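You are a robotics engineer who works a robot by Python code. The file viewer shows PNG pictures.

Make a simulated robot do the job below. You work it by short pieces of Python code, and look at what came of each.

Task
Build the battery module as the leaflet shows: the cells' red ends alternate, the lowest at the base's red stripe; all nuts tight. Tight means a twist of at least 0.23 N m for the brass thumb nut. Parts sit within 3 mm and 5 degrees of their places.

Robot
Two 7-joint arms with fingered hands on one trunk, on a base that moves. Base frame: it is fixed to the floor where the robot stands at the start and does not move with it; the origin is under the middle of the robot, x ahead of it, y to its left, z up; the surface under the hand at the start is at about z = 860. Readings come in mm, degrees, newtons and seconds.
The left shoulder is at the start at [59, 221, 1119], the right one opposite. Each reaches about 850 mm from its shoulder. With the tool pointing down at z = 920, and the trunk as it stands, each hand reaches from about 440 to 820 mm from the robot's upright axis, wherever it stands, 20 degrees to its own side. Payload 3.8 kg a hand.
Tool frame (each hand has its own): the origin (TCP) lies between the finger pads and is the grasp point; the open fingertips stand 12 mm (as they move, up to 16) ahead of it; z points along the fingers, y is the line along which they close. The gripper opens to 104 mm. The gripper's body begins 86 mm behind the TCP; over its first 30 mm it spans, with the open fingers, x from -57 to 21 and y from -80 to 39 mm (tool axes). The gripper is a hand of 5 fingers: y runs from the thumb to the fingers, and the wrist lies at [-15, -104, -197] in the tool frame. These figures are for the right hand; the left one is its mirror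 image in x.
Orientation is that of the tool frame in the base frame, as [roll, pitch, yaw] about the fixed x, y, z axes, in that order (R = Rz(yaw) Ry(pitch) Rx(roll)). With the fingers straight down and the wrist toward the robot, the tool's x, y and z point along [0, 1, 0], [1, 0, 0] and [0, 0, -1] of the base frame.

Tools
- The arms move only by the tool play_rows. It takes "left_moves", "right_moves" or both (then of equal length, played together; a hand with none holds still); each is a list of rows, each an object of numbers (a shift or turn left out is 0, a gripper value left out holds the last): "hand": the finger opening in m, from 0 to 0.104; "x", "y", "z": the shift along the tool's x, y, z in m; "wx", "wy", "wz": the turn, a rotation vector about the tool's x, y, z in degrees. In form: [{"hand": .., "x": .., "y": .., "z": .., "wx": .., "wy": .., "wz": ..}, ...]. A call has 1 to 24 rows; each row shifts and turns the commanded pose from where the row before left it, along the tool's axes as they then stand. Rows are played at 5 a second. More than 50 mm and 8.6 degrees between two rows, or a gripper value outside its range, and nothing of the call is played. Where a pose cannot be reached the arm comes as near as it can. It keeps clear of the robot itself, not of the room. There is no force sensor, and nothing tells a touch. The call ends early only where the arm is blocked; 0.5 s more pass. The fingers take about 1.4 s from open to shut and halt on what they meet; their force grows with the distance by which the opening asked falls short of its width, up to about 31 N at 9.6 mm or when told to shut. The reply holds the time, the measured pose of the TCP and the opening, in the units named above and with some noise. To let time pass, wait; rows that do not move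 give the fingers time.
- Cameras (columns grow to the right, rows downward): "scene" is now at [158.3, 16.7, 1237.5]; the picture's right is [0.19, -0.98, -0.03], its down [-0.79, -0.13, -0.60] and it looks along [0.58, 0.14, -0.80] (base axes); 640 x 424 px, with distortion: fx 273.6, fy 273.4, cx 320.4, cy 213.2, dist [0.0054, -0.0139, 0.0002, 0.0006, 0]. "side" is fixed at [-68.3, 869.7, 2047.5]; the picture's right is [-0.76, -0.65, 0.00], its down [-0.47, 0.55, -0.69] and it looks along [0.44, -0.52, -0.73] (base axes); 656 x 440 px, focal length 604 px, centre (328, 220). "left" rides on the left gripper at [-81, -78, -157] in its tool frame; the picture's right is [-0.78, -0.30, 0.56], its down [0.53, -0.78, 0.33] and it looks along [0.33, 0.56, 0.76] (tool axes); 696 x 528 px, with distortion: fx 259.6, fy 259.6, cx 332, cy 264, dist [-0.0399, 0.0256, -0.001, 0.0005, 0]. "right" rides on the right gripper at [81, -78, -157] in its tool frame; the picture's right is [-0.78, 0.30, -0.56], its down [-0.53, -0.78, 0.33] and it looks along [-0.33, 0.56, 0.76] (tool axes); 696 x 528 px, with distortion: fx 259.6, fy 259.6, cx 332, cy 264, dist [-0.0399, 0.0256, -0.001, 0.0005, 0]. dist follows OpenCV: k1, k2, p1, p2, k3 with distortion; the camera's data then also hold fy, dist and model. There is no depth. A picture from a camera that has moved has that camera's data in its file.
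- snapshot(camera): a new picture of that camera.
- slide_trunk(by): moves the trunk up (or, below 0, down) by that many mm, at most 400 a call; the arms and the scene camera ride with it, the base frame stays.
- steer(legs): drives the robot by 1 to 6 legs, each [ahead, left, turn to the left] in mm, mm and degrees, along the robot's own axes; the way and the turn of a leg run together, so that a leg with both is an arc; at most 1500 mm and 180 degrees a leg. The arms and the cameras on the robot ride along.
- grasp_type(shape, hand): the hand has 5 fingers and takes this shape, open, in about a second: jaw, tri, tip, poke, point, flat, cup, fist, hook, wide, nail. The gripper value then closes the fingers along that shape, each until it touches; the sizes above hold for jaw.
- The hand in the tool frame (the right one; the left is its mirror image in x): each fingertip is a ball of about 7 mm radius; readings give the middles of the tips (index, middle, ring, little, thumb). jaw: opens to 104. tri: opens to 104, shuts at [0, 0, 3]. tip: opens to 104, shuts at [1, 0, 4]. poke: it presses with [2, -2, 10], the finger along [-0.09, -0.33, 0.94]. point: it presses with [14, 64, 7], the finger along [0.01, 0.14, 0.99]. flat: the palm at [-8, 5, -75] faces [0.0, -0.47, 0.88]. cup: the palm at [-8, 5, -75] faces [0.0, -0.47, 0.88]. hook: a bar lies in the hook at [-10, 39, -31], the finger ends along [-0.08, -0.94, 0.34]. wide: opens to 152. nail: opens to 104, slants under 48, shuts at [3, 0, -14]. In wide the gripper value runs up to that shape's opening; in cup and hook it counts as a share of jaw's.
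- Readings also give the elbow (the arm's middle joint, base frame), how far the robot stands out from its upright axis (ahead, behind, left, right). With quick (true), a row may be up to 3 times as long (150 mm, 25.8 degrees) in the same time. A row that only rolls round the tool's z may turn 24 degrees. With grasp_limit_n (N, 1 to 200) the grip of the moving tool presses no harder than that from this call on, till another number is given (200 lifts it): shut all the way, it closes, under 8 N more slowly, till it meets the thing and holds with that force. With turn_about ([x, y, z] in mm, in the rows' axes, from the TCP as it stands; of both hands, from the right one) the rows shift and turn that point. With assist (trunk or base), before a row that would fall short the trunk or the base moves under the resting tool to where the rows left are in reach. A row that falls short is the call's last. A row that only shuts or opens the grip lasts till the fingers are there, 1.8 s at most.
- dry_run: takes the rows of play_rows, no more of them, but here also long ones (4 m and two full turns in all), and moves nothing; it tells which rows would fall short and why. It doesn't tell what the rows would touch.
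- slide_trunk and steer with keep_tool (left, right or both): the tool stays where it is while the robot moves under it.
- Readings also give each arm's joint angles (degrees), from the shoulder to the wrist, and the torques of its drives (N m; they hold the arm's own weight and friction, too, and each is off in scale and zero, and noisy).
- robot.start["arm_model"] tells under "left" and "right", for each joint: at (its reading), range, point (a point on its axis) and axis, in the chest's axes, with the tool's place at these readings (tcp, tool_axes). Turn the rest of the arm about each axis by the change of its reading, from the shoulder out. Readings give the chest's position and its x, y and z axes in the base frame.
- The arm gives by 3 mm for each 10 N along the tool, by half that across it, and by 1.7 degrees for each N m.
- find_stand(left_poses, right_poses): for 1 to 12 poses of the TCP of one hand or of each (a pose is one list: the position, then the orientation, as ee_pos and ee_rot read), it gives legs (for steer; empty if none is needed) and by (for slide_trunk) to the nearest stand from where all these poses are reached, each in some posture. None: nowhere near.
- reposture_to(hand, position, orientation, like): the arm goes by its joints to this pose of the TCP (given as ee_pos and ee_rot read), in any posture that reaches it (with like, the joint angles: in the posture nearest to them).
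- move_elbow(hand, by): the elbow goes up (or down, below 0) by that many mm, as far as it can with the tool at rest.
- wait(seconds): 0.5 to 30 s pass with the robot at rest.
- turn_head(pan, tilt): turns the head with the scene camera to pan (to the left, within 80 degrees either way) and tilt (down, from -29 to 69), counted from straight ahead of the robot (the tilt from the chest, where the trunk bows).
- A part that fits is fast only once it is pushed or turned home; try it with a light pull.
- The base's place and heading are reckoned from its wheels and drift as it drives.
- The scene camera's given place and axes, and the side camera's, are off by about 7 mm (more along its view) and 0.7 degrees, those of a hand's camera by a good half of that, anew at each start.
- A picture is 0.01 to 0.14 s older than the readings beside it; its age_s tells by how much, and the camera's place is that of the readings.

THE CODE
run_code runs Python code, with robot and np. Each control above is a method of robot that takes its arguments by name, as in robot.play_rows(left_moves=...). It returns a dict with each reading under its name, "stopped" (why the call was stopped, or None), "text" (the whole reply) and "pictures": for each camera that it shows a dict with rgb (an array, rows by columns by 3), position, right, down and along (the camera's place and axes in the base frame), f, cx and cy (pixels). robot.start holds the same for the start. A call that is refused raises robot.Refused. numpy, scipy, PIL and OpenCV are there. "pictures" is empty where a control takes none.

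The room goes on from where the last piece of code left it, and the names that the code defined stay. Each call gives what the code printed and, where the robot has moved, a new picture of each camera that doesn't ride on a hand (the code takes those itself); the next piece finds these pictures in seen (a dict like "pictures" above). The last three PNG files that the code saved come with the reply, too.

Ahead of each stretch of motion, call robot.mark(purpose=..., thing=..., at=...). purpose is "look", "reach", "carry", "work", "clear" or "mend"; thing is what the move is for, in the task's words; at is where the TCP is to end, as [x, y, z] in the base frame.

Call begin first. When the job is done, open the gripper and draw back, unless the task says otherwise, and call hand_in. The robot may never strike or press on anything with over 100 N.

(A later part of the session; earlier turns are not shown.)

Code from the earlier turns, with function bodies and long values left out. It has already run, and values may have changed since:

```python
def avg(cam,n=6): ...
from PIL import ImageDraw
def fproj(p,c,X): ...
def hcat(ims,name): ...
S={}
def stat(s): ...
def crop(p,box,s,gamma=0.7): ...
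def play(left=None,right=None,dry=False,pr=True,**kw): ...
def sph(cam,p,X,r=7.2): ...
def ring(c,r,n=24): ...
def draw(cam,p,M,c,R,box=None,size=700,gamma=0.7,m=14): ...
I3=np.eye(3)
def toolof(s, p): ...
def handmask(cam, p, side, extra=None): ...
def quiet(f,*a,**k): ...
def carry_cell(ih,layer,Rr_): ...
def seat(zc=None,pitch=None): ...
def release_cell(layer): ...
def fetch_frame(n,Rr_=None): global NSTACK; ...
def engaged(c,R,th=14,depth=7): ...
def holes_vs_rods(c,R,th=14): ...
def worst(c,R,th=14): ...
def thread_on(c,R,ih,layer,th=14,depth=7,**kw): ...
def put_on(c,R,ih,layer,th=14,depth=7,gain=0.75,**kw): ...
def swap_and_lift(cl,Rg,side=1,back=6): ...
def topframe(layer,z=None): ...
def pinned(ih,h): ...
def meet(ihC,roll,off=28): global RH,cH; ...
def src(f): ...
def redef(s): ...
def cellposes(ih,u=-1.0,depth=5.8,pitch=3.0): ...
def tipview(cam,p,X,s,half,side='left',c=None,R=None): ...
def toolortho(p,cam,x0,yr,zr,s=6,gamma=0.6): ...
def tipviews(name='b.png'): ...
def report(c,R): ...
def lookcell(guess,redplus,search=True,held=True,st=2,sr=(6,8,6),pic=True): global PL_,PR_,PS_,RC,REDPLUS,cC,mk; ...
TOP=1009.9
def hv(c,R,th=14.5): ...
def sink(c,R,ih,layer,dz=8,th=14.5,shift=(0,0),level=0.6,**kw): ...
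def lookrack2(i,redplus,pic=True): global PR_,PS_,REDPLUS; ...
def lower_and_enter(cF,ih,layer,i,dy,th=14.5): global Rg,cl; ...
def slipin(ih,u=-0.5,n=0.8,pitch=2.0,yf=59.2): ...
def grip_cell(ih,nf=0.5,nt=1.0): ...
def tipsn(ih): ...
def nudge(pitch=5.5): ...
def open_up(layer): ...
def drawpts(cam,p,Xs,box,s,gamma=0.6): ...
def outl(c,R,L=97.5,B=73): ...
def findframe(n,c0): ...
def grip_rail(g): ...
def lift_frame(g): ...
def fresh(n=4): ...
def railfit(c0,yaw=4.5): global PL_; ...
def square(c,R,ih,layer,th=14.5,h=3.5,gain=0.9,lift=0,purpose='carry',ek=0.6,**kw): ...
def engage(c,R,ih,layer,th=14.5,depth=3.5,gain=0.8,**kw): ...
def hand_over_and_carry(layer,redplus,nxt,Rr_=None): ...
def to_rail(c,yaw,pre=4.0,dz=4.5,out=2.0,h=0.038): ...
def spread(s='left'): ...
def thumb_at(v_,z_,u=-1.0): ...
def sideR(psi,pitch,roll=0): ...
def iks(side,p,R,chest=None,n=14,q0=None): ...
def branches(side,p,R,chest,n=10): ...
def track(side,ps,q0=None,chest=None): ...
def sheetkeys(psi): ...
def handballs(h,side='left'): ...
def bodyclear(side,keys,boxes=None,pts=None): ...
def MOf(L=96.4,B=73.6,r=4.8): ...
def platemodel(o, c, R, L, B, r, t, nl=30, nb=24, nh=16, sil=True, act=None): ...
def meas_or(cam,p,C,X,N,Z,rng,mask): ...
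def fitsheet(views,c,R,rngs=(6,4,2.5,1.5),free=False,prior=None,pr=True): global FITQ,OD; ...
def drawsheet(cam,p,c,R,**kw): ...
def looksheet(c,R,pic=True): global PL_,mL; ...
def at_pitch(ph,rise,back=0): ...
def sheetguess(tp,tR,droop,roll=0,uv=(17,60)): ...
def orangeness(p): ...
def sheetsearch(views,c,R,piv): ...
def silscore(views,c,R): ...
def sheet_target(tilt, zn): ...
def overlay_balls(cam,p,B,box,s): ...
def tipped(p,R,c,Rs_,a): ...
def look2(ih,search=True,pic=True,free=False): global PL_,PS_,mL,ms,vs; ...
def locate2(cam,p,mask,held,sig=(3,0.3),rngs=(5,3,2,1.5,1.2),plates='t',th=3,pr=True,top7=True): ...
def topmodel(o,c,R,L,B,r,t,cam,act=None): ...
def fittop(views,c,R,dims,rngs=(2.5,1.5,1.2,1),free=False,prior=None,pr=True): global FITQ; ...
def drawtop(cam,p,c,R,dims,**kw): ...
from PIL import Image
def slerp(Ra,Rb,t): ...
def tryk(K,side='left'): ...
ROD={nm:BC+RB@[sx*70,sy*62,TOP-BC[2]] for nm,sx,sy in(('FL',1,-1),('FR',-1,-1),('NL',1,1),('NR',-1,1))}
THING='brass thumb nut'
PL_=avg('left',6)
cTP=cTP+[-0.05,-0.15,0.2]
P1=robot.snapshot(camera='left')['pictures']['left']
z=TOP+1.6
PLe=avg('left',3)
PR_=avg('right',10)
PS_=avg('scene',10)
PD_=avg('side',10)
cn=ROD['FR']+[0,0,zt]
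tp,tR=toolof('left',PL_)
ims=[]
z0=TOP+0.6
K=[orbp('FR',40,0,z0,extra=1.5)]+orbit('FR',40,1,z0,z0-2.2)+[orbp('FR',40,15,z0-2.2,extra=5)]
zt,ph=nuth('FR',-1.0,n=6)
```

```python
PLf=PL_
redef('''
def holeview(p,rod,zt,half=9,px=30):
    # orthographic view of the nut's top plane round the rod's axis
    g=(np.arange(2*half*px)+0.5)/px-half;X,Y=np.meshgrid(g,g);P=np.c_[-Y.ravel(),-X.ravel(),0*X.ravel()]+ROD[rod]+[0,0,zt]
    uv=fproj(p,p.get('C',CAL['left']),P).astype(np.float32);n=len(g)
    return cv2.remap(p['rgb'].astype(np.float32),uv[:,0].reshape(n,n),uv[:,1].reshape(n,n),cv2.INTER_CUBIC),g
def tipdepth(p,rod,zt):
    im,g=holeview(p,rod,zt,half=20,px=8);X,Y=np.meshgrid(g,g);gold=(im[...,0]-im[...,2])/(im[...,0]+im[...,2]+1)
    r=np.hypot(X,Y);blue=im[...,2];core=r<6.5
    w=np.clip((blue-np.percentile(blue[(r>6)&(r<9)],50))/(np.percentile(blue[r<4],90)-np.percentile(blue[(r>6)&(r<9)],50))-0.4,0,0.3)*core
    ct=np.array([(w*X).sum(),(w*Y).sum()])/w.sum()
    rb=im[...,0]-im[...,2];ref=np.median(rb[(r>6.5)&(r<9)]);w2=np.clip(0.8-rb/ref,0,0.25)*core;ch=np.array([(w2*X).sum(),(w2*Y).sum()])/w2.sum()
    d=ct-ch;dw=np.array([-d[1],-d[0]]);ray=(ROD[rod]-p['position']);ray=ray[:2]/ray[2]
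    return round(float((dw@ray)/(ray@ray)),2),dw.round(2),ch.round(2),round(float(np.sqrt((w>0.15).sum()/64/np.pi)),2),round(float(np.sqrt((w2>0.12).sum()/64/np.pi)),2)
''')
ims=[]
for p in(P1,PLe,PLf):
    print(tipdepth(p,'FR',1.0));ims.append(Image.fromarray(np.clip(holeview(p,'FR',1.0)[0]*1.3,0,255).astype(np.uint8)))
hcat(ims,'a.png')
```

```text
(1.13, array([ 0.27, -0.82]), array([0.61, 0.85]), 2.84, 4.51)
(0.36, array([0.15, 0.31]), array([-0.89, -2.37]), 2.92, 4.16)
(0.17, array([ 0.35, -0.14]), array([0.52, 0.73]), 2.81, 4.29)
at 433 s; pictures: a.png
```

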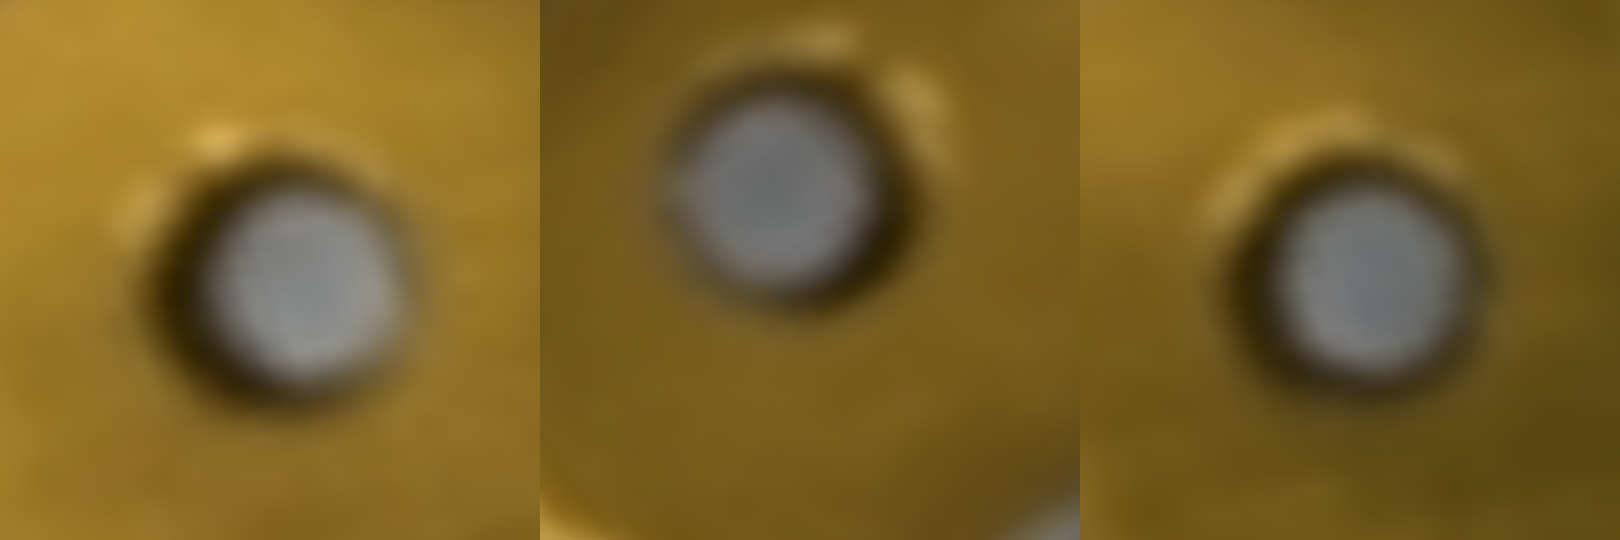

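```python
z0=TOP+0.4
K=[orbp('FR',40,30*i,z0-1.8*(i-1)/12,delta=2.3 if i>1 else 1.0) for i in range(1,14)]+[orbp('FR',40,45,z0-1.8,extra=4)]
robot.mark(purpose='work',thing=THING,at=K[-1]['p'].round().tolist())
play(K);stat('left')
zt,ph=nuth('FR',-1.0,n=6);print(tipdepth(PL_,'FR',zt))
Image.fromarray(np.clip(holeview(PL_,'FR',zt)[0]*1.3,0,255).astype(np.uint8)).save('b.png')
```

```text
left t 435.9 n 14 at [502.7, 291.4, 1009.6] err [-0.99 -1.97  1.1 ] [0.01, 0.14, 0.0] w 43.6 q [60.4, 59.8, -59.5, 113.1, 39.1, -95.0, 83.8]
left [502.7, 291.4, 1009.6] [-179.9, -0.1, 130.0] w 43.6 q [60.4, 59.8, -59.5, 113.1, 39.1, -95.0, 83.8] tq [12.62, 3.87, 6.65, 3.23, -0.88, 0.05, -0.09] tips [[-8.8, 27.8, 4.4], [9.6, 28.1, 4.1], [24.8, -6.5, -56.0], [35.3, -7.4, -61.7], [0.1, -28.9, 3.0]]
loc left 95 0.16 [-2.15  0.66  2.77  0.07  0.17  0.02]
nut top [-0.34  0.03  0.98] phase 7.9 36 0.16 in hand [-17.91 -12.89  -2.82] tcp-rod [-1.89 22.04 -1.88] cmd-rod [-2.27 21.36 -1.4 ]
(-0.31, array([0.14, 0.17]), array([0.5 , 0.66]), 2.74, 4.08)
at 436 s; pictures: scene, side, a.png, b.png
```

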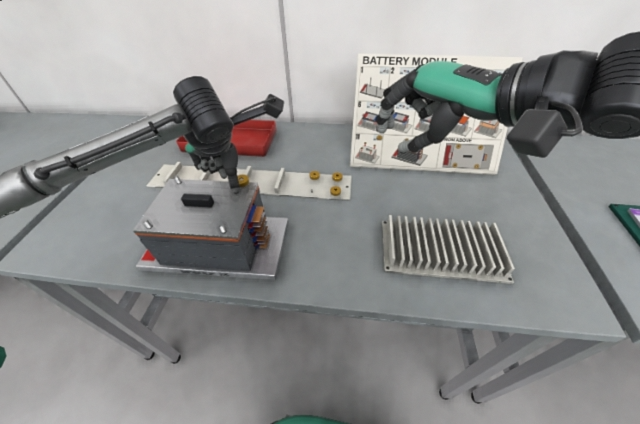

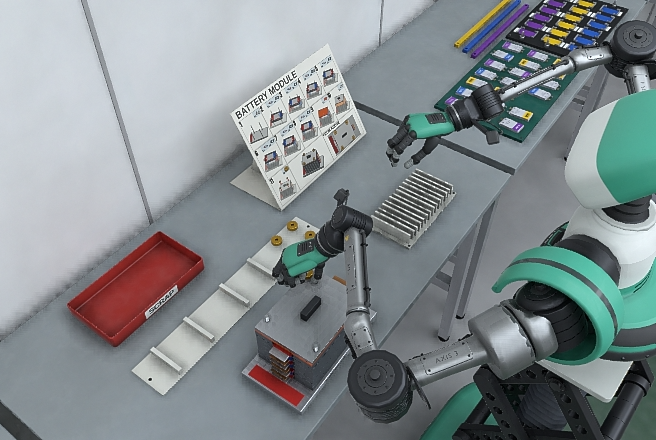

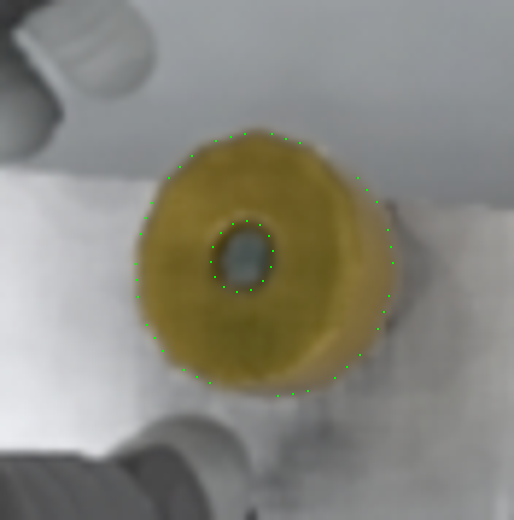

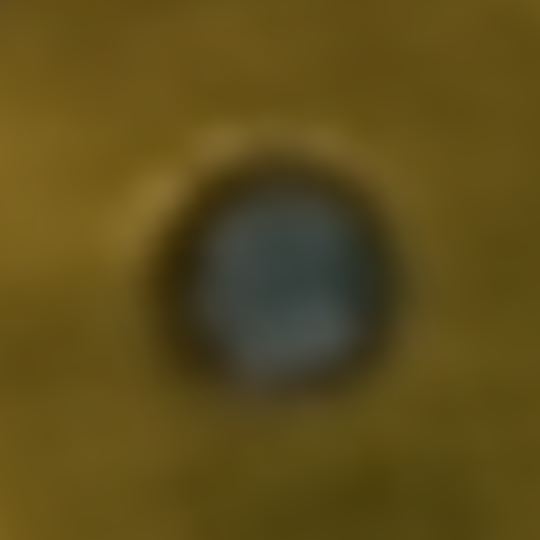

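```python
PR_=avg('right',12);PS_=avg('scene',12);cn=ROD['FR']+[0,0,0.5];ims=[]
for cam,p,sg in(('right',PR_,(2,0.3)),('scene',PS_,(0.8,0.08))):
    locate4(cam,p,ballmask(cam,p,handmask(cam,p,'left'),[(cn-[0,0,5],18)]),sig=sg,rngs=(3,2,1.5,1.2))
    u,v=np.round(fproj(p,p['C'],cn-[0,0,8])[0]).astype(int);box=(u-15,v-15,u+15,v+15)
    ims.append(drawpts(cam,p,[(ring(np.r_[cn[:2],cTP[2]],4.9,16)[0],(255,0,0)),(ring(cn,15,24)[0],(0,255,0)),(ring(cn-[0,0,10],15,24)[0],(0,255,255))],box,22,0.8))
hcat(ims,'a.png')
OFFN=np.array([-0.5,0.6,0])
K=[npose('FR',46,TOP+0.5,h=0.04),npose('FR',53,TOP+0.5)]+turnk('FR',53,-127,TOP+0.5,TOP-0.5)+backk('FR',-127,53,TOP-0.5,TOP-0.5);print(tryk(K))
```

```text
loc right 162 0.17 [-0.12 -0.22 -0.59  0.07 -0.01 -0.12]
loc scene 198 0.16 [-0.03  0.17  0.12 -0.02 -0.01 -0.04]
(19, 'every row is in reach')
at 436 s; pictures: scene, side, a.png
```

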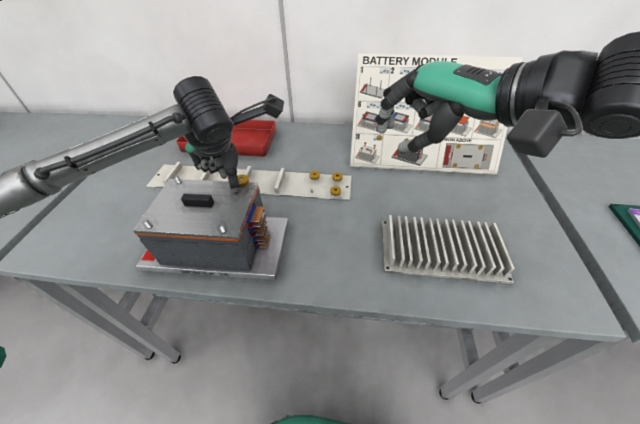

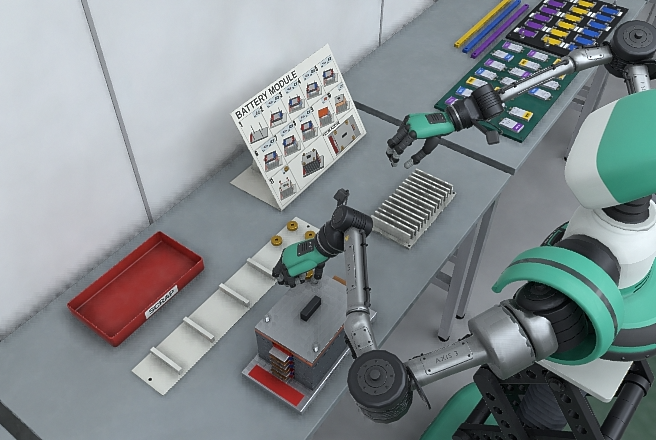

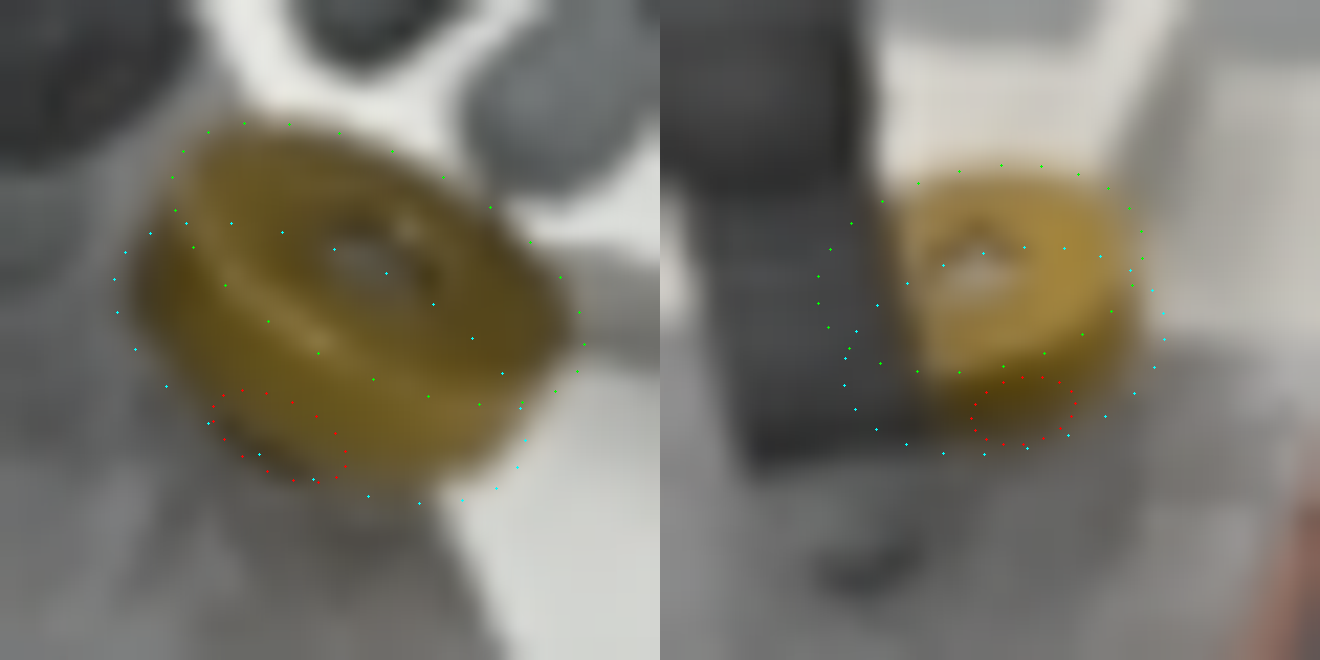

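```python
redef('''
def stroke(rod,y0,y1,z,dz=0.9,h=0.040,press=0.6,lead=(),back=True,**kw):
    K=list(lead)+closek(rod,y0,z)+turnk(rod,y0,y1,z-press,z-press-dz)
    if back: B=backk(rod,y1,y0,z-press-dz,z-dz,h=h);K+=B
    return play(K,**kw)
''')
robot.mark(purpose='work',thing=THING,at=(ROD['FR']).round().tolist())
lead=[npose('FR',46,TOP+0.3,h=0.04),npose('FR',53,TOP+0.5)];lead[0]['p']+=[-1,8,0]
stroke('FR',53,-127,TOP+0.5,lead=lead)
zt,ph=nuth('FR',0,n=5);print(tipdepth(PL_,'FR',zt));im1=Image.fromarray(np.clip(holeview(PL_,'FR',zt)[0]*1.3,0,255).astype(np.uint8))
stroke('FR',53,-127,TOP+min(zt,0.5))
zt,ph=nuth('FR',zt-0.9,n=5);print(tipdepth(PL_,'FR',zt));im2=Image.fromarray(np.clip(holeview(PL_,'FR',zt)[0]*1.3,0,255).astype(np.uint8))
hcat([im1,im2],'b.png')
```

```text
left t 441.7 n 21 at [504.7, 272.4, 1009.9] err [-0.51  0.57  0.4 ] [0.0, -0.0, 0.0] w 41.7 q [63.1, 51.8, -61.8, 109.3, 36.8, -106.4, 95.9]
loc left 95 0.13 [-1.75  0.59  2.13 -0.04  0.18  0.18]
nut top [-0.3  -0.05  0.08] phase 8.7 36 0.13 in hand [-1.41 -1.06 -1.23] tcp-rod [-0.78  1.65 -1.14] cmd-rod [-0.76 -0.18 -0.4 ]
(0.06, array([0.5 , 0.03]), array([0.24, 0.93]), 2.91, 4.4)
left t 447.3 n 19 at [505.5, 270.9, 1009.4] err [ 0.29 -0.93  0.32] [0.28, 0.04, -0.1] w 40.5 q [64.4, 52.2, -63.1, 109.4, 37.6, -106.0, 96.5]
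loc left 96 0.16 [-1.22 -0.35  2.15  0.07  0.17  0.04]
nut top [-0.43 -0.07 -0.31] phase 6.2 36 0.18 in hand [-0.56 -1.35 -1.35] tcp-rod [-0.06  1.35 -1.66] cmd-rod [-0.76 -0.18 -0.82]
(-0.29, array([0.42, 0.28]), array([0.29, 0.93]), 2.86, 4.39)
at 447 s; pictures: scene, side, a.png, b.png
```

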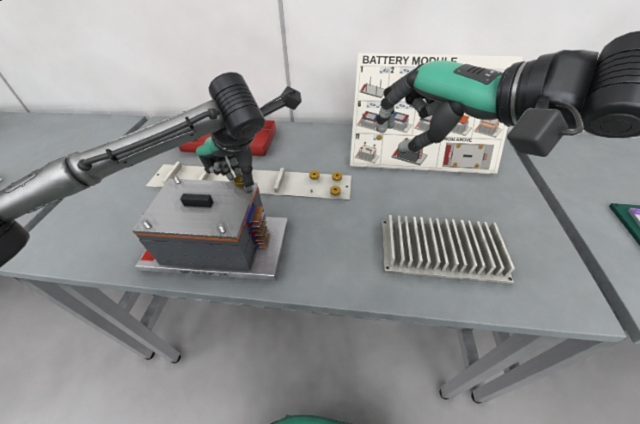

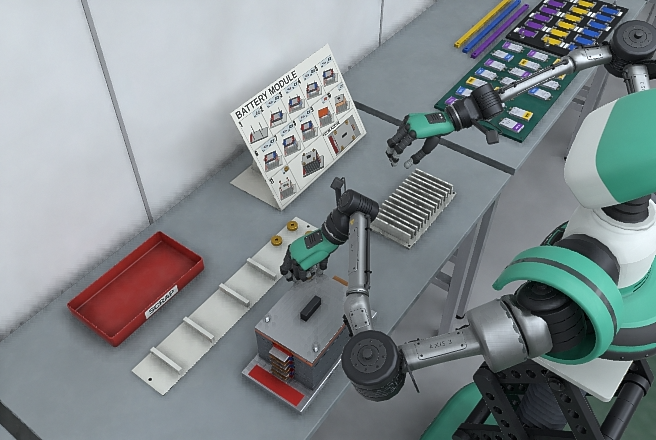

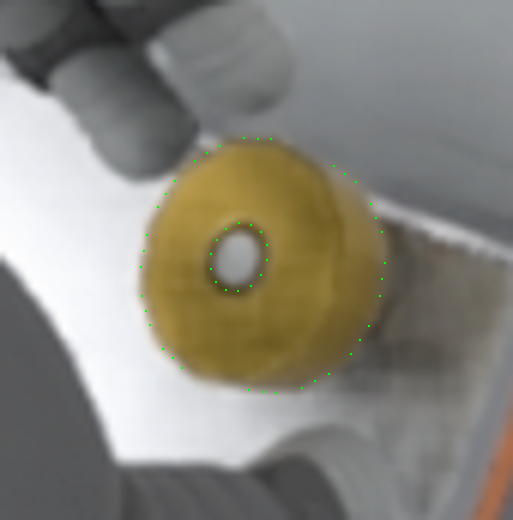

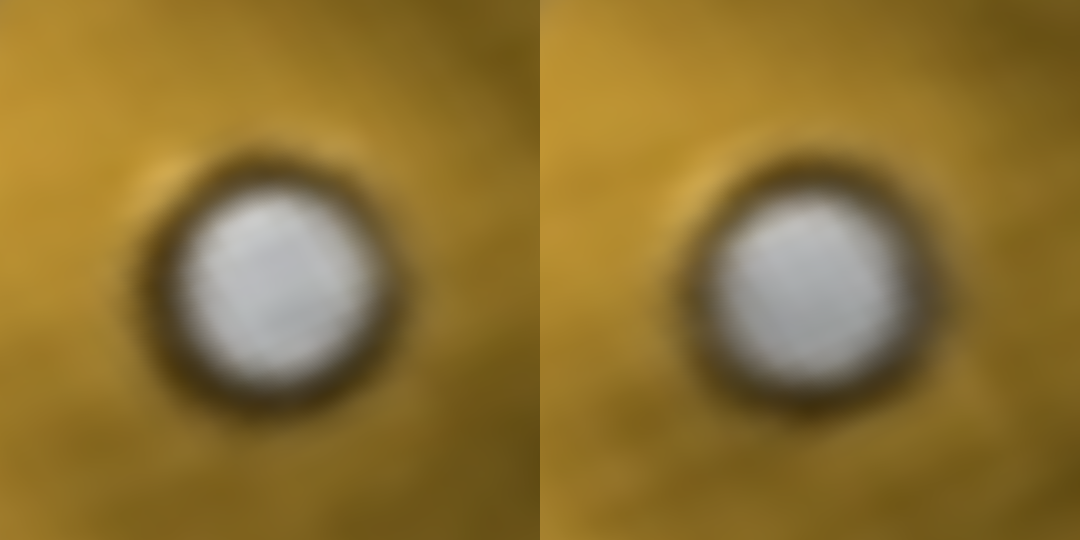

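```python
redef('''
def run(rod,y0,y1,zt,n,others=(),zmin=-2.6,nms=('FL','FR','NL','NR')):
    ims=[]
    for i in range(n):
        z=max(zt+0.6,zmin);dz=min(0.6,max(0,z-zmin));stroke(rod,y0,y1,TOP+z,dz=dz,press=0.4,pr=False)
        zm,ph=quiet(nuth,rod,zt-0.6,n=5,others=others,nms=nms);zt=0.5*zm+0.5*(zt-0.62*abs(y1-y0)/180)
        print('t',S['t'],'top',round(zm,2),'phase',round(ph,1),'depth',tipdepth(PL_,rod,zm)[0],'err',err('left')[0].round(1));LOG.append((rod,zm,ph,PL_))
        ims.append(Image.fromarray(np.clip(holeview(PL_,rod,zm,half=20,px=9)[0]*1.3,0,255).astype(np.uint8)))
    hcat(ims,'b.png');return zt
''')
LOG=[];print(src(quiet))
robot.mark(purpose='work',thing=THING,at=(ROD['FR']-[0,0,2]).round().tolist())
zt=run('FR',53,-127,-0.3,4)
```

```text
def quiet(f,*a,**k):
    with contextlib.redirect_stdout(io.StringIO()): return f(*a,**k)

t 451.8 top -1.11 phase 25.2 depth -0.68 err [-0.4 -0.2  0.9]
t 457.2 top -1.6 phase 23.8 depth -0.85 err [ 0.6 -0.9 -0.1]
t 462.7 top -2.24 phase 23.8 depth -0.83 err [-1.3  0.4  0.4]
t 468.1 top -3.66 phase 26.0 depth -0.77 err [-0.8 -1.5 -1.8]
at 468 s; pictures: scene, side, a.png, b.png
```

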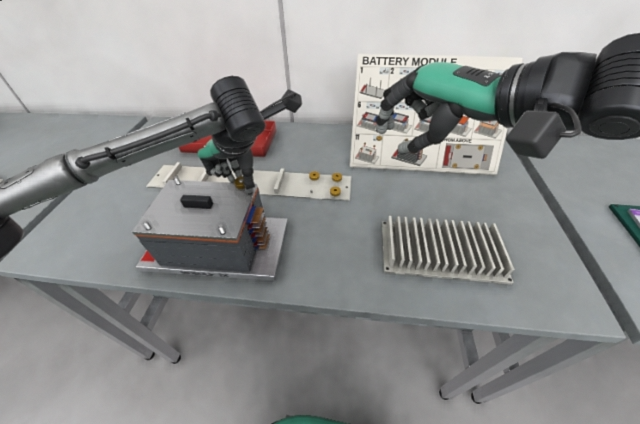

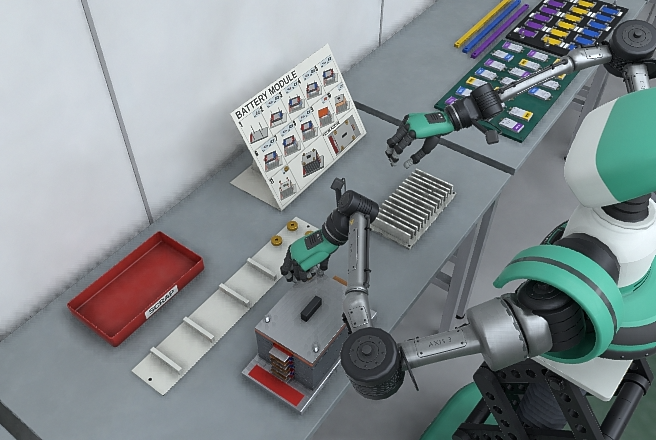

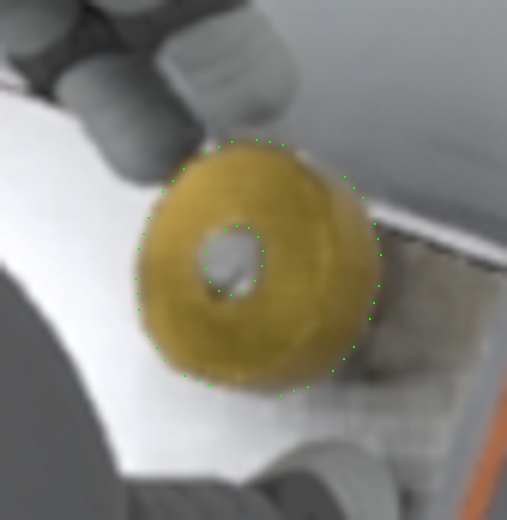

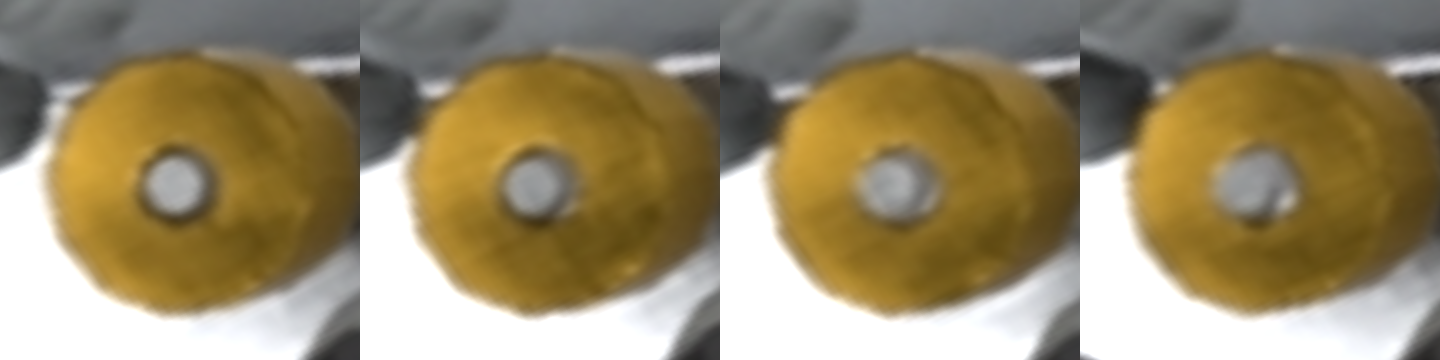

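```python
zt=run('FR',53,-127,-2.9,2);stat('left')
PR_=avg('right',10);around('right',PR_,ROD['FR']-[0,0,10],18,600).save('c.png')
```

```text
t 473.5 top -4.26 phase 29.4 depth -0.76 err [ 1.8 -2.5  0.1]
t 479.0 top -3.76 phase 4.3 depth -0.45 err [ 0.6 -1.6  1.1]
left [505.8, 270.2, 1008.4] [179.8, 0.4, 142.8] w 41.0 q [68.7, 53.2, -68.8, 109.3, 40.0, -104.0, 99.1] tq [13.85, 3.34, 6.43, 2.94, -0.88, -0.2, -0.1] tips [[-9.4, 26.9, 3.6], [9.7, 26.6, 4.0], [25.0, -7.3, -54.0], [36.8, -8.4, -62.1], [-0.6, -28.3, 3.3]]
at 479 s; pictures: scene, side, a.png, b.png, c.png
```

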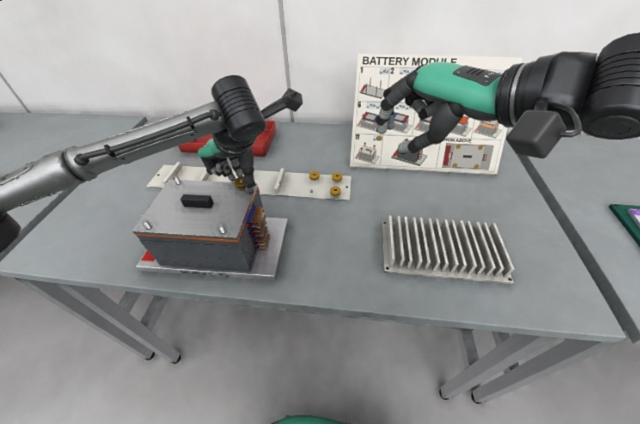

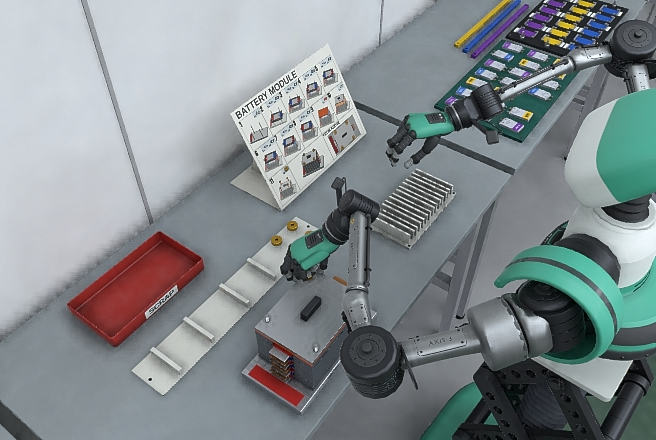

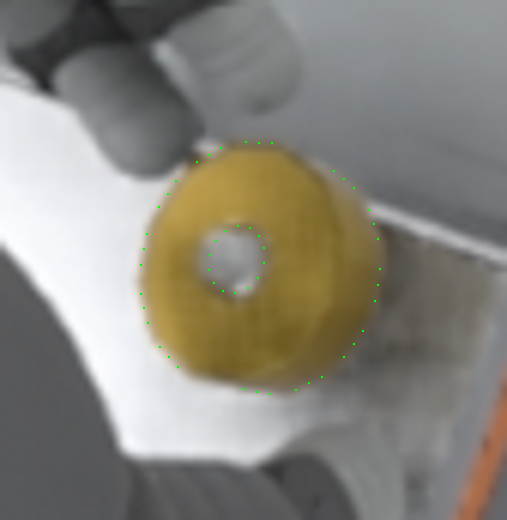

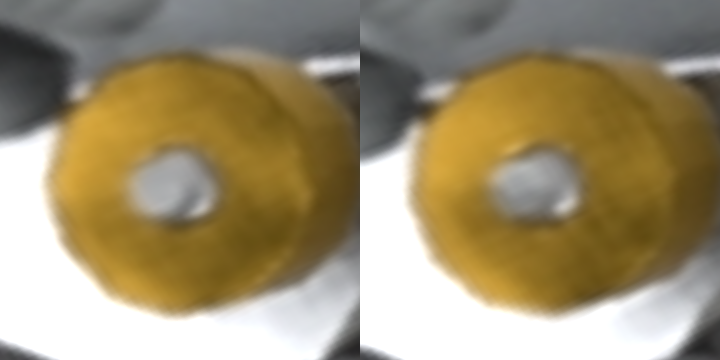

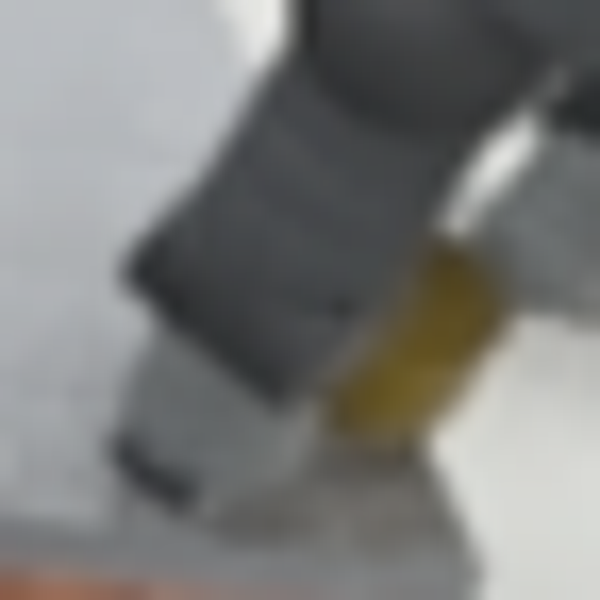

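```python
redef('''
def protr(p,rod,zt):
    im,g=holeview(p,rod,zt,half=20,px=10);X,Y=np.meshgrid(g,g);Wx,Wy=-Y,-X
    ray=ROD[rod]-p['position'];ray=ray[:2]/ray[2];k=np.linalg.norm(ray);u=ray/k;a=Wx*u[0]+Wy*u[1];b=-Wx*u[1]+Wy*u[0]
    sat=(im[...,0]-im[...,2])/(im[...,0]+im[...,2]+1);r=np.hypot(X,Y);ref=np.median(sat[(r>9)&(r<12)])
    aa=np.arange(-19,19.9,0.1);pr=[]
    for x in aa: pr.append(sat[(np.abs(a-x)<0.08)&(np.abs(b)<1.0)].mean())
    pr=np.array(pr)/ref;i0=np.argmin(np.abs(aa-1));out=[]
    def cross(i,st,up):
        while 0<i<len(aa)-1 and (pr[i]<0.55 if up else pr[i]>0.55): i+=st
        return i
    i1=cross(i0,1,True);i2=cross(i1+12,1,False);i3=cross(i0,-1,True)
    return round((aa[i1]-aa[i3]-7.4)/k,2),round((11.55-(aa[i2]-aa[i1]))/k,2)
''')
for rod,zm,ph,p in LOG: print(round(zm,2),protr(p,rod,zm))
hcat([Image.fromarray(np.clip(holeview(p,rod,zm,half=9,px=15)[0]*1.3,0,255).astype(np.uint8)) for rod,zm,ph,p in LOG],'a.png')
```

```text
-1.11 (np.float64(1.68), np.float64(-5.66))
-1.6 (np.float64(2.51), np.float64(-5.09))
-2.24 (np.float64(3.42), np.float64(-4.99))
-3.66 (np.float64(3.88), np.float64(-4.88))
-4.26 (np.float64(4.47), np.float64(-4.93))
-3.76 (np.float64(4.84), np.float64(-4.37))
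at 479 s; pictures: a.png
```

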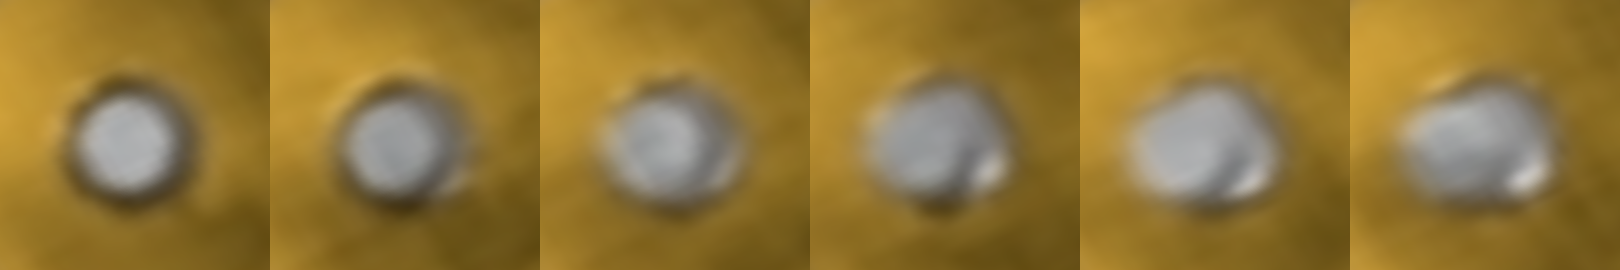

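```python
z=TOP-2.6
stroke('FR',53,-127,z,dz=0,press=0.4,back=False);stat('left')
zm,ph=nuth('FR',-4.7,n=5);print(protr(PL_,'FR',zm));LOG.append(('FR',zm,ph,PL_))
PR_=avg('right',10);PS_=avg('scene',10);hcat([around('right',PR_,ROD['FR']-[0,0,10],18,600),around('scene',PS_,ROD['FR']-[0,0,10],18,600)],'c.png')
```

```text
left t 482.3 n 10 at [502.5, 273.0, 1006.6] err [-4.23  0.82 -0.3 ] [-0.58, 0.06, 0.3] w 21.4 q [76.4, 42.1, -67.5, 58.1, 109.4, -106.3, -107.3]
left [502.5, 273.0, 1006.6] [179.5, -0.3, -36.7] w 21.4 q [76.4, 42.1, -67.5, 58.1, 109.4, -106.3, -107.3] tq [20.32, -1.42, 7.21, 4.25, 1.03, 1.95, -0.51] tips [[-7.8, 15.4, 1.7], [8.9, 16.7, 3.9], [25.9, -4.8, -64.9], [36.5, -6.1, -70.5], [-11.9, -10.0, -0.5]]
loc left 68 0.38 [-0.56 -0.73  0.44  0.09  0.24  0.03]
nut top [ 0.16  0.03 -1.2 ] phase 12.5 10 0.19 in hand [ 2.9  -2.21 -3.58] tcp-rod [-3.5  -0.02 -4.77] cmd-rod [ 0.76  0.18 -3.  ]
(np.float64(2.75), np.float64(12.66))
at 482 s; pictures: scene, side, a.png, c.png
```

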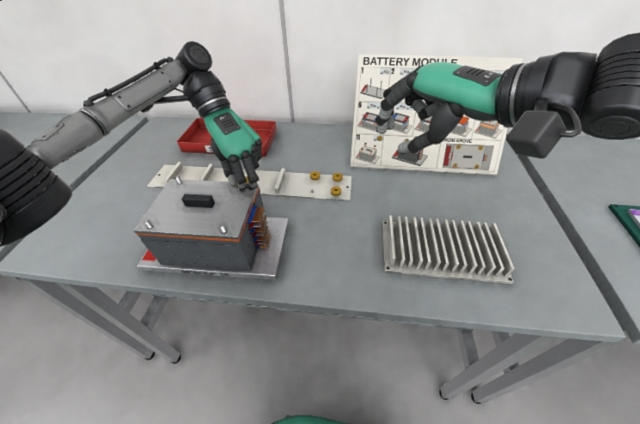

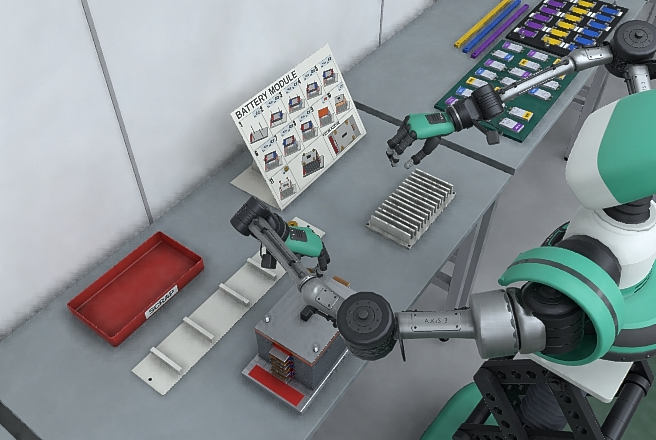

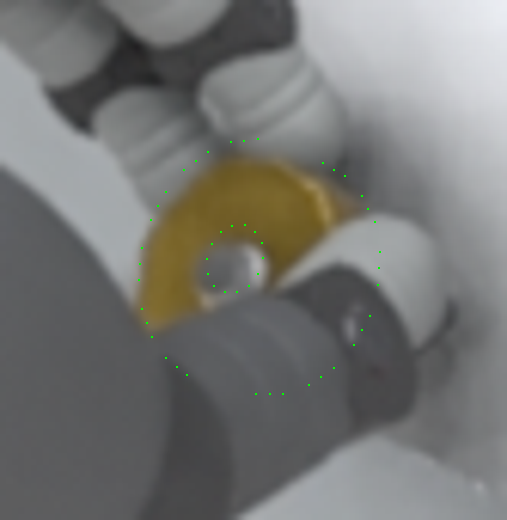

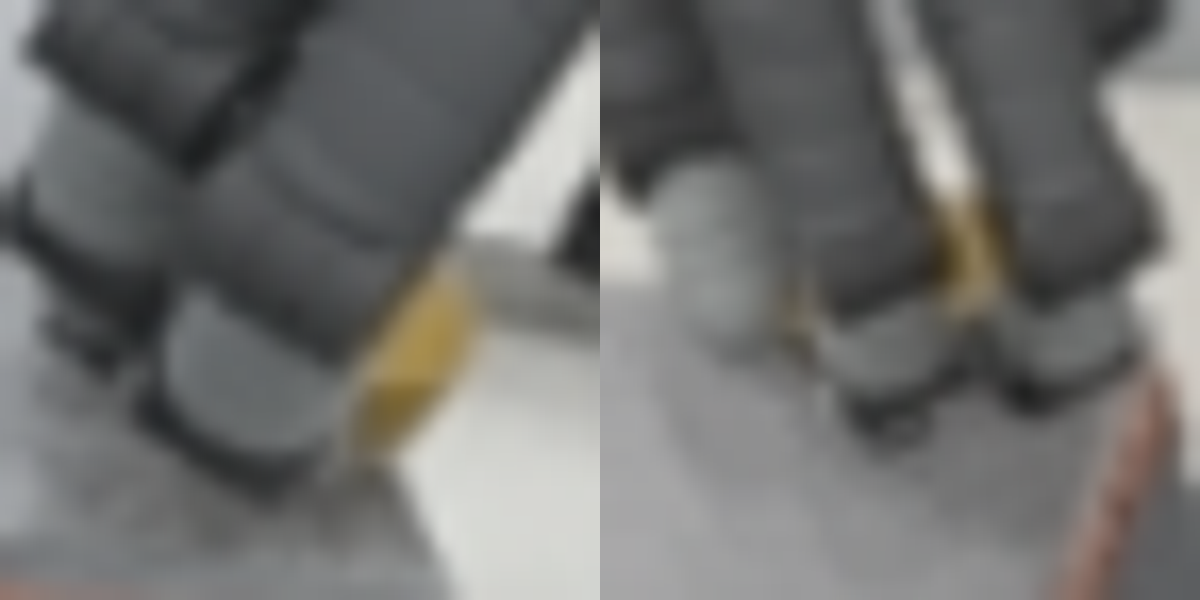

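```python
redef('''
def tq(n=12):
    T=[]
    for i in range(n): r=robot.snapshot(camera='left');T.append(r['left_joint torques'])
    T=np.array(T);return T.mean(0),T.std(0)
def jac(q,P):
    m=AM['left'];R=np.eye(3);t=np.zeros(3);J=[]
    for i in range(7):
        a=np.array(m['axis'][i]);a=a/np.linalg.norm(a);p=np.array(m['point'][i]);aw=CH[1]@R@a;pw=CH[0]+CH[1]@(R@p+t)
        J.append(np.r_[np.cross(aw,(P-pw)/1000),aw]);Ri=Rot.from_rotvec(a*np.radians(q[i]-m['at'][i])).as_matrix();t=t+R@(p-Ri@p);R=R@Ri
    return np.array(J)
def wrench(dt,q,P,sj=(0.8,0.8,0.5,0.5,0.12,0.12,0.06),sw=(20,20,20,0.1,0.1,1.0)):
    J=jac(q,P);A=np.vstack([J/np.array(sj)[:,None],np.diag(1/np.array(sw))]);b=np.r_[dt/np.array(sj),np.zeros(6)]
    w=np.linalg.lstsq(A,b,rcond=None)[0];C=np.linalg.inv(A.T@A);print('F',w[:3].round(1),'M',w[3:].round(2),'+-',np.sqrt(C[5,5]).round(2),'res',(dt-J@w).round(2));return w
''')
try:
    T1,s1=tq();print(T1,s1)
except Exception as e: print('ERR',e);T1=np.array(S['left_joint torques'])
q1=np.array(S['left_joint angles']);CH=(np.array(S['chest position']),np.array(S['chest axes']).T);print(jac(q1,ROD['FR']-[0,0,7]).round(2))
```

```text
ERR 'left_joint torques'
[[ 0.25  0.    0.48  0.   -1.    0.  ]
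 [-0.05  0.53  0.01  0.28  0.    0.96]
 [ 0.15 -0.07  0.29 -0.71 -0.67  0.21]
 [-0.07 -0.25  0.07 -0.01 -0.28 -0.96]
 [-0.05 -0.19  0.09 -0.97  0.23 -0.05]
 [ 0.2  -0.08 -0.04 -0.21 -0.78  0.58]
 [-0.04  0.02  0.01  0.36  0.49  0.79]]
at 482 s; pictures: none, as the robot has not moved
```

```python
play([npose('FR',-127,TOP-2.8,h=0.04),npose('FR',-127,TOP-2.6,h=0.042)]);stat('left')
T2=np.array(S['left_joint torques']);w=wrench(T1-T2,q1,ROD['FR']-[0,0,7])
zm,ph=nuth('FR',-4.7,n=6);print(protr(PL_,'FR',zm));LOG.append(('FR',zm,ph,PL_))
```

```text
left t 483.5 n 2 at [504.5, 270.1, 1008.1] err [-2.23 -2.08  0.8 ] [-0.22, 0.04, 0.1] w 42.2 q [76.8, 41.5, -67.5, 57.7, 109.0, -106.6, -107.2]
left [504.5, 270.1, 1008.1] [179.8, -0.1, -36.9] w 42.2 q [76.8, 41.5, -67.5, 57.7, 109.0, -106.6, -107.2] tq [17.19, 2.19, 5.31, 3.62, 0.37, -0.34, -0.02] tips [[-8.7, 28.9, 3.7], [7.3, 28.6, 4.2], [25.1, -7.1, -55.3], [34.8, -7.6, -62.7], [0.6, -29.4, 3.0]]
F [ 9.5 -5.4  0.9] M [-0.    0.   -0.08] +- 0.09 res [ 0.34 -0.2  -0.22 -0.23  0.01 -0.   -0.  ]
loc left 101 0.34 [-0.17 -2.02  0.5   0.29  0.19  0.18]
nut top [ 0.24  0.04 -1.89] phase 7.3 31 0.18 in hand [ 1.1  -3.51 -1.26] tcp-rod [-2.76 -2.09 -3.14] cmd-rod [ 0.76  0.18 -2.6 ]
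(np.float64(5.74), np.float64(-3.48))
at 484 s; pictures: scene, side, a.png
```

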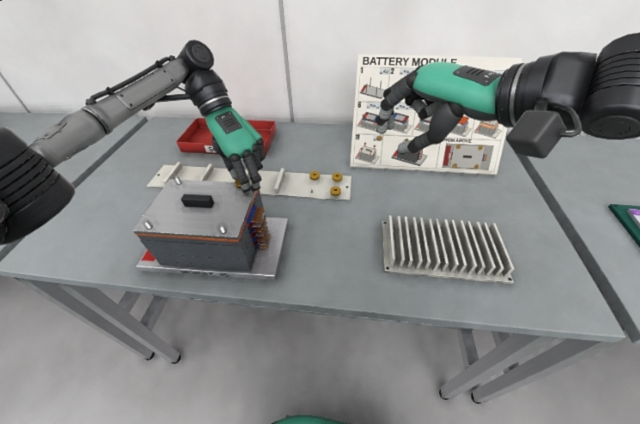

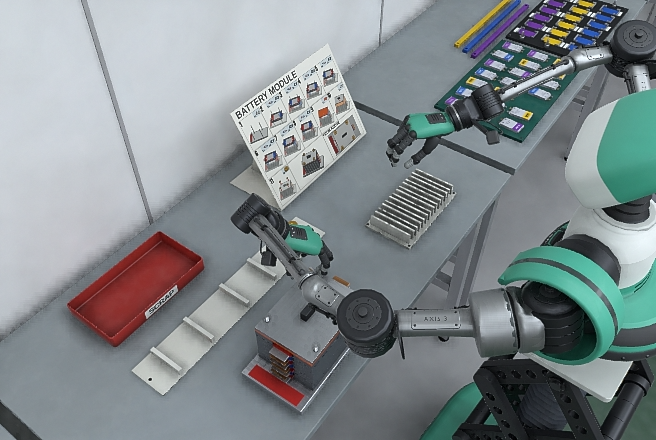

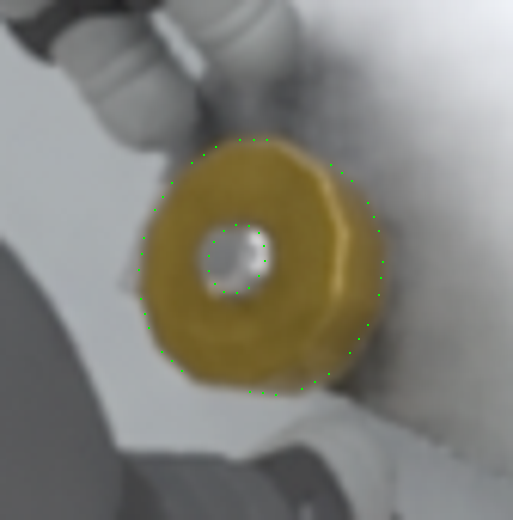

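```python
OFFN=np.array([-2.0,0.6,0]);z=TOP-3.3
K=turnk('FR',-127,-68,TOP-2.6,z,step=21)+[npose('FR',-68,z+0.05,h=0.026)]
robot.mark(purpose='work',thing=THING,at=(ROD['FR']-[0,0,3]).round().tolist())
K=K+closek('FR',-68,z)+turnk('FR',-68,-104,z,z,step=9.1)
play(K,grasp_limit_n=200);stat('left');T1=np.array(S['left_joint torques']);q1=np.array(S['left_joint angles'])
PLg=avg('left',4);around('left',PLg,ROD['FR']-[0,0,8],40,600).save('b.png')
```

```text
left t 487.3 n 10 at [507.7, 271.2, 1007.5] err [-0.35 -0.91  0.9 ] [-0.0, 0.0, 0.4] w 18.8 q [72.7, 50.3, -64.7, 69.0, 111.7, -92.2, -86.2]
left [507.7, 271.2, 1007.5] [180.0, 0.0, -13.6] w 18.8 q [72.7, 50.3, -64.7, 69.0, 111.7, -92.2, -86.2] tq [16.43, 3.02, 6.32, 3.84, 0.67, -0.68, -0.24] tips [[-7.0, 17.6, 4.4], [10.7, 14.4, 2.4], [25.0, -5.3, -65.2], [37.5, -4.7, -69.3], [-10.0, -16.1, 1.7]]
at 487 s; pictures: scene, side, b.png
```

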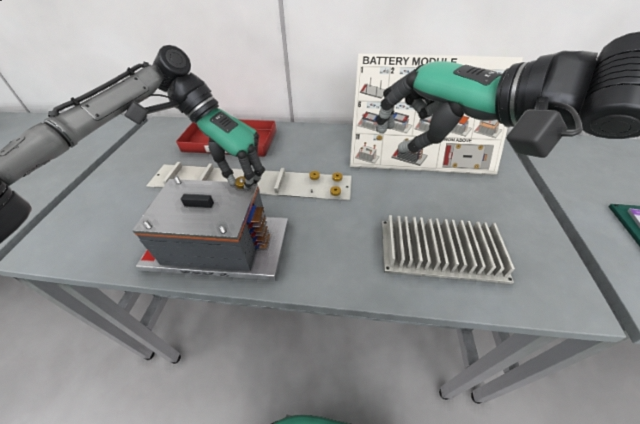

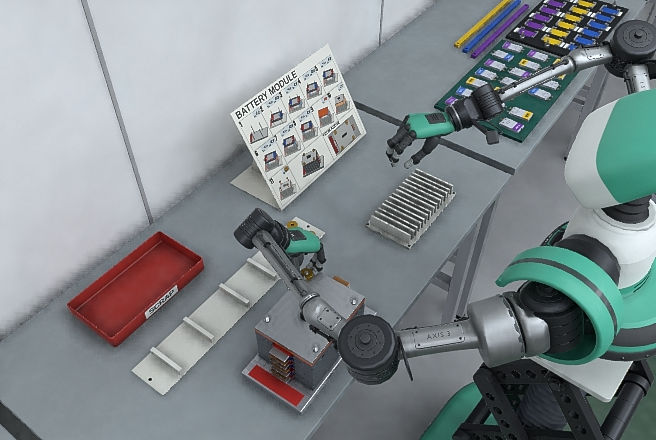

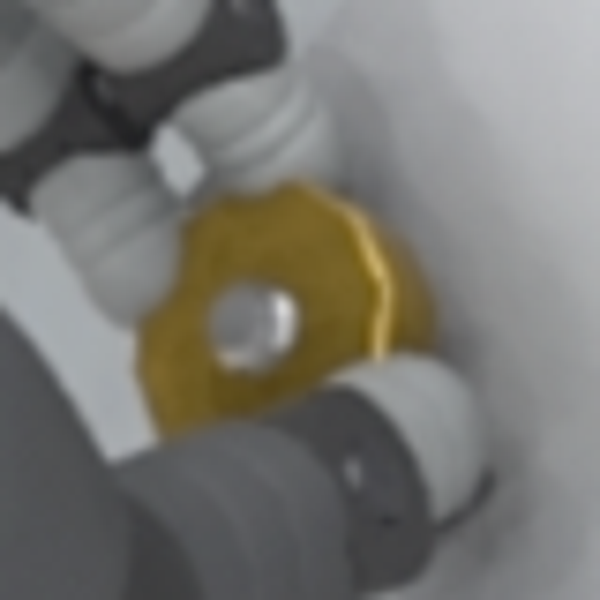

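```python
play([npose('FR',-104,z+0.1,h=0.04),npose('FR',-104,z+0.2,h=0.042)]);stat('left')
T2=np.array(S['left_joint torques']);w=wrench(T1-T2,q1,ROD['FR']-[0,0,7]);print(jac(q1,ROD['FR']-[0,0,7]).round(3))
zm,ph=nuth('FR',-4.7,n=6);print(protr(PL_,'FR',zm));LOG.append(('FR',zm,ph,PL_))
hcat([Image.fromarray(np.clip(holeview(p,'FR',zm_,half=20,px=13)[0]*1.5,0,255).astype(np.uint8)) for rod,zm_,ph_,p in LOG[-2:]]+[Image.fromarray(np.clip(holeview(PLg,'FR',-4.7,half=20,px=13)[0]*1.5,0,255).astype(np.uint8))],'b.png')
draw('left',PL_,PL_['vis'],np.zeros(3),I3,size=900).save('c.png')
```

```text
left t 489.0 n 2 at [507.6, 270.5, 1006.2] err [-0.45 -1.61 -0.6 ] [0.19, -0.05, -0.1] w 42.7 q [72.7, 50.1, -64.8, 69.0, 111.6, -92.4, -86.4]
left [507.6, 270.5, 1006.2] [-179.8, 0.0, -14.1] w 42.7 q [72.7, 50.1, -64.8, 69.0, 111.6, -92.4, -86.4] tq [15.75, 3.44, 6.07, 3.48, 0.48, -0.02, -0.05] tips [[-9.4, 28.3, 4.5], [8.8, 27.4, 4.1], [24.7, -7.4, -57.5], [37.3, -8.2, -62.4], [-1.0, -28.5, 3.0]]
F [-1.7  0.6  1.9] M [ 0.01  0.01 -0.35] +- 0.09 res [ 0.19 -0.53  0.02 -0.14 -0.02 -0.02  0.  ]
[[ 0.25  0.    0.48  0.   -1.    0.  ]
 [-0.05  0.54  0.02  0.34  0.    0.94]
 [ 0.18 -0.04  0.34 -0.6  -0.77  0.22]
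 [-0.1  -0.27  0.08 -0.   -0.27 -0.96]
 [-0.06 -0.19  0.1  -0.96  0.26 -0.07]
 [ 0.21 -0.07 -0.   -0.25 -0.76  0.6 ]
 [-0.04 -0.    0.01  0.14  0.59  0.8 ]]
loc left 64 0.17 [ 0.62 -1.28 -1.27  0.11 -0.    0.09]
nut top [ 1.01  0.64 -2.19] phase 29.7 35 0.31 in hand [ 0.49 -2.66  0.09] tcp-rod [-0.12 -1.81 -2.11] cmd-rod [ 2.09  0.1  -3.1 ]
(np.float64(5.44), np.float64(-3.83))
at 489 s; pictures: scene, side, a.png, b.png, c.png
```

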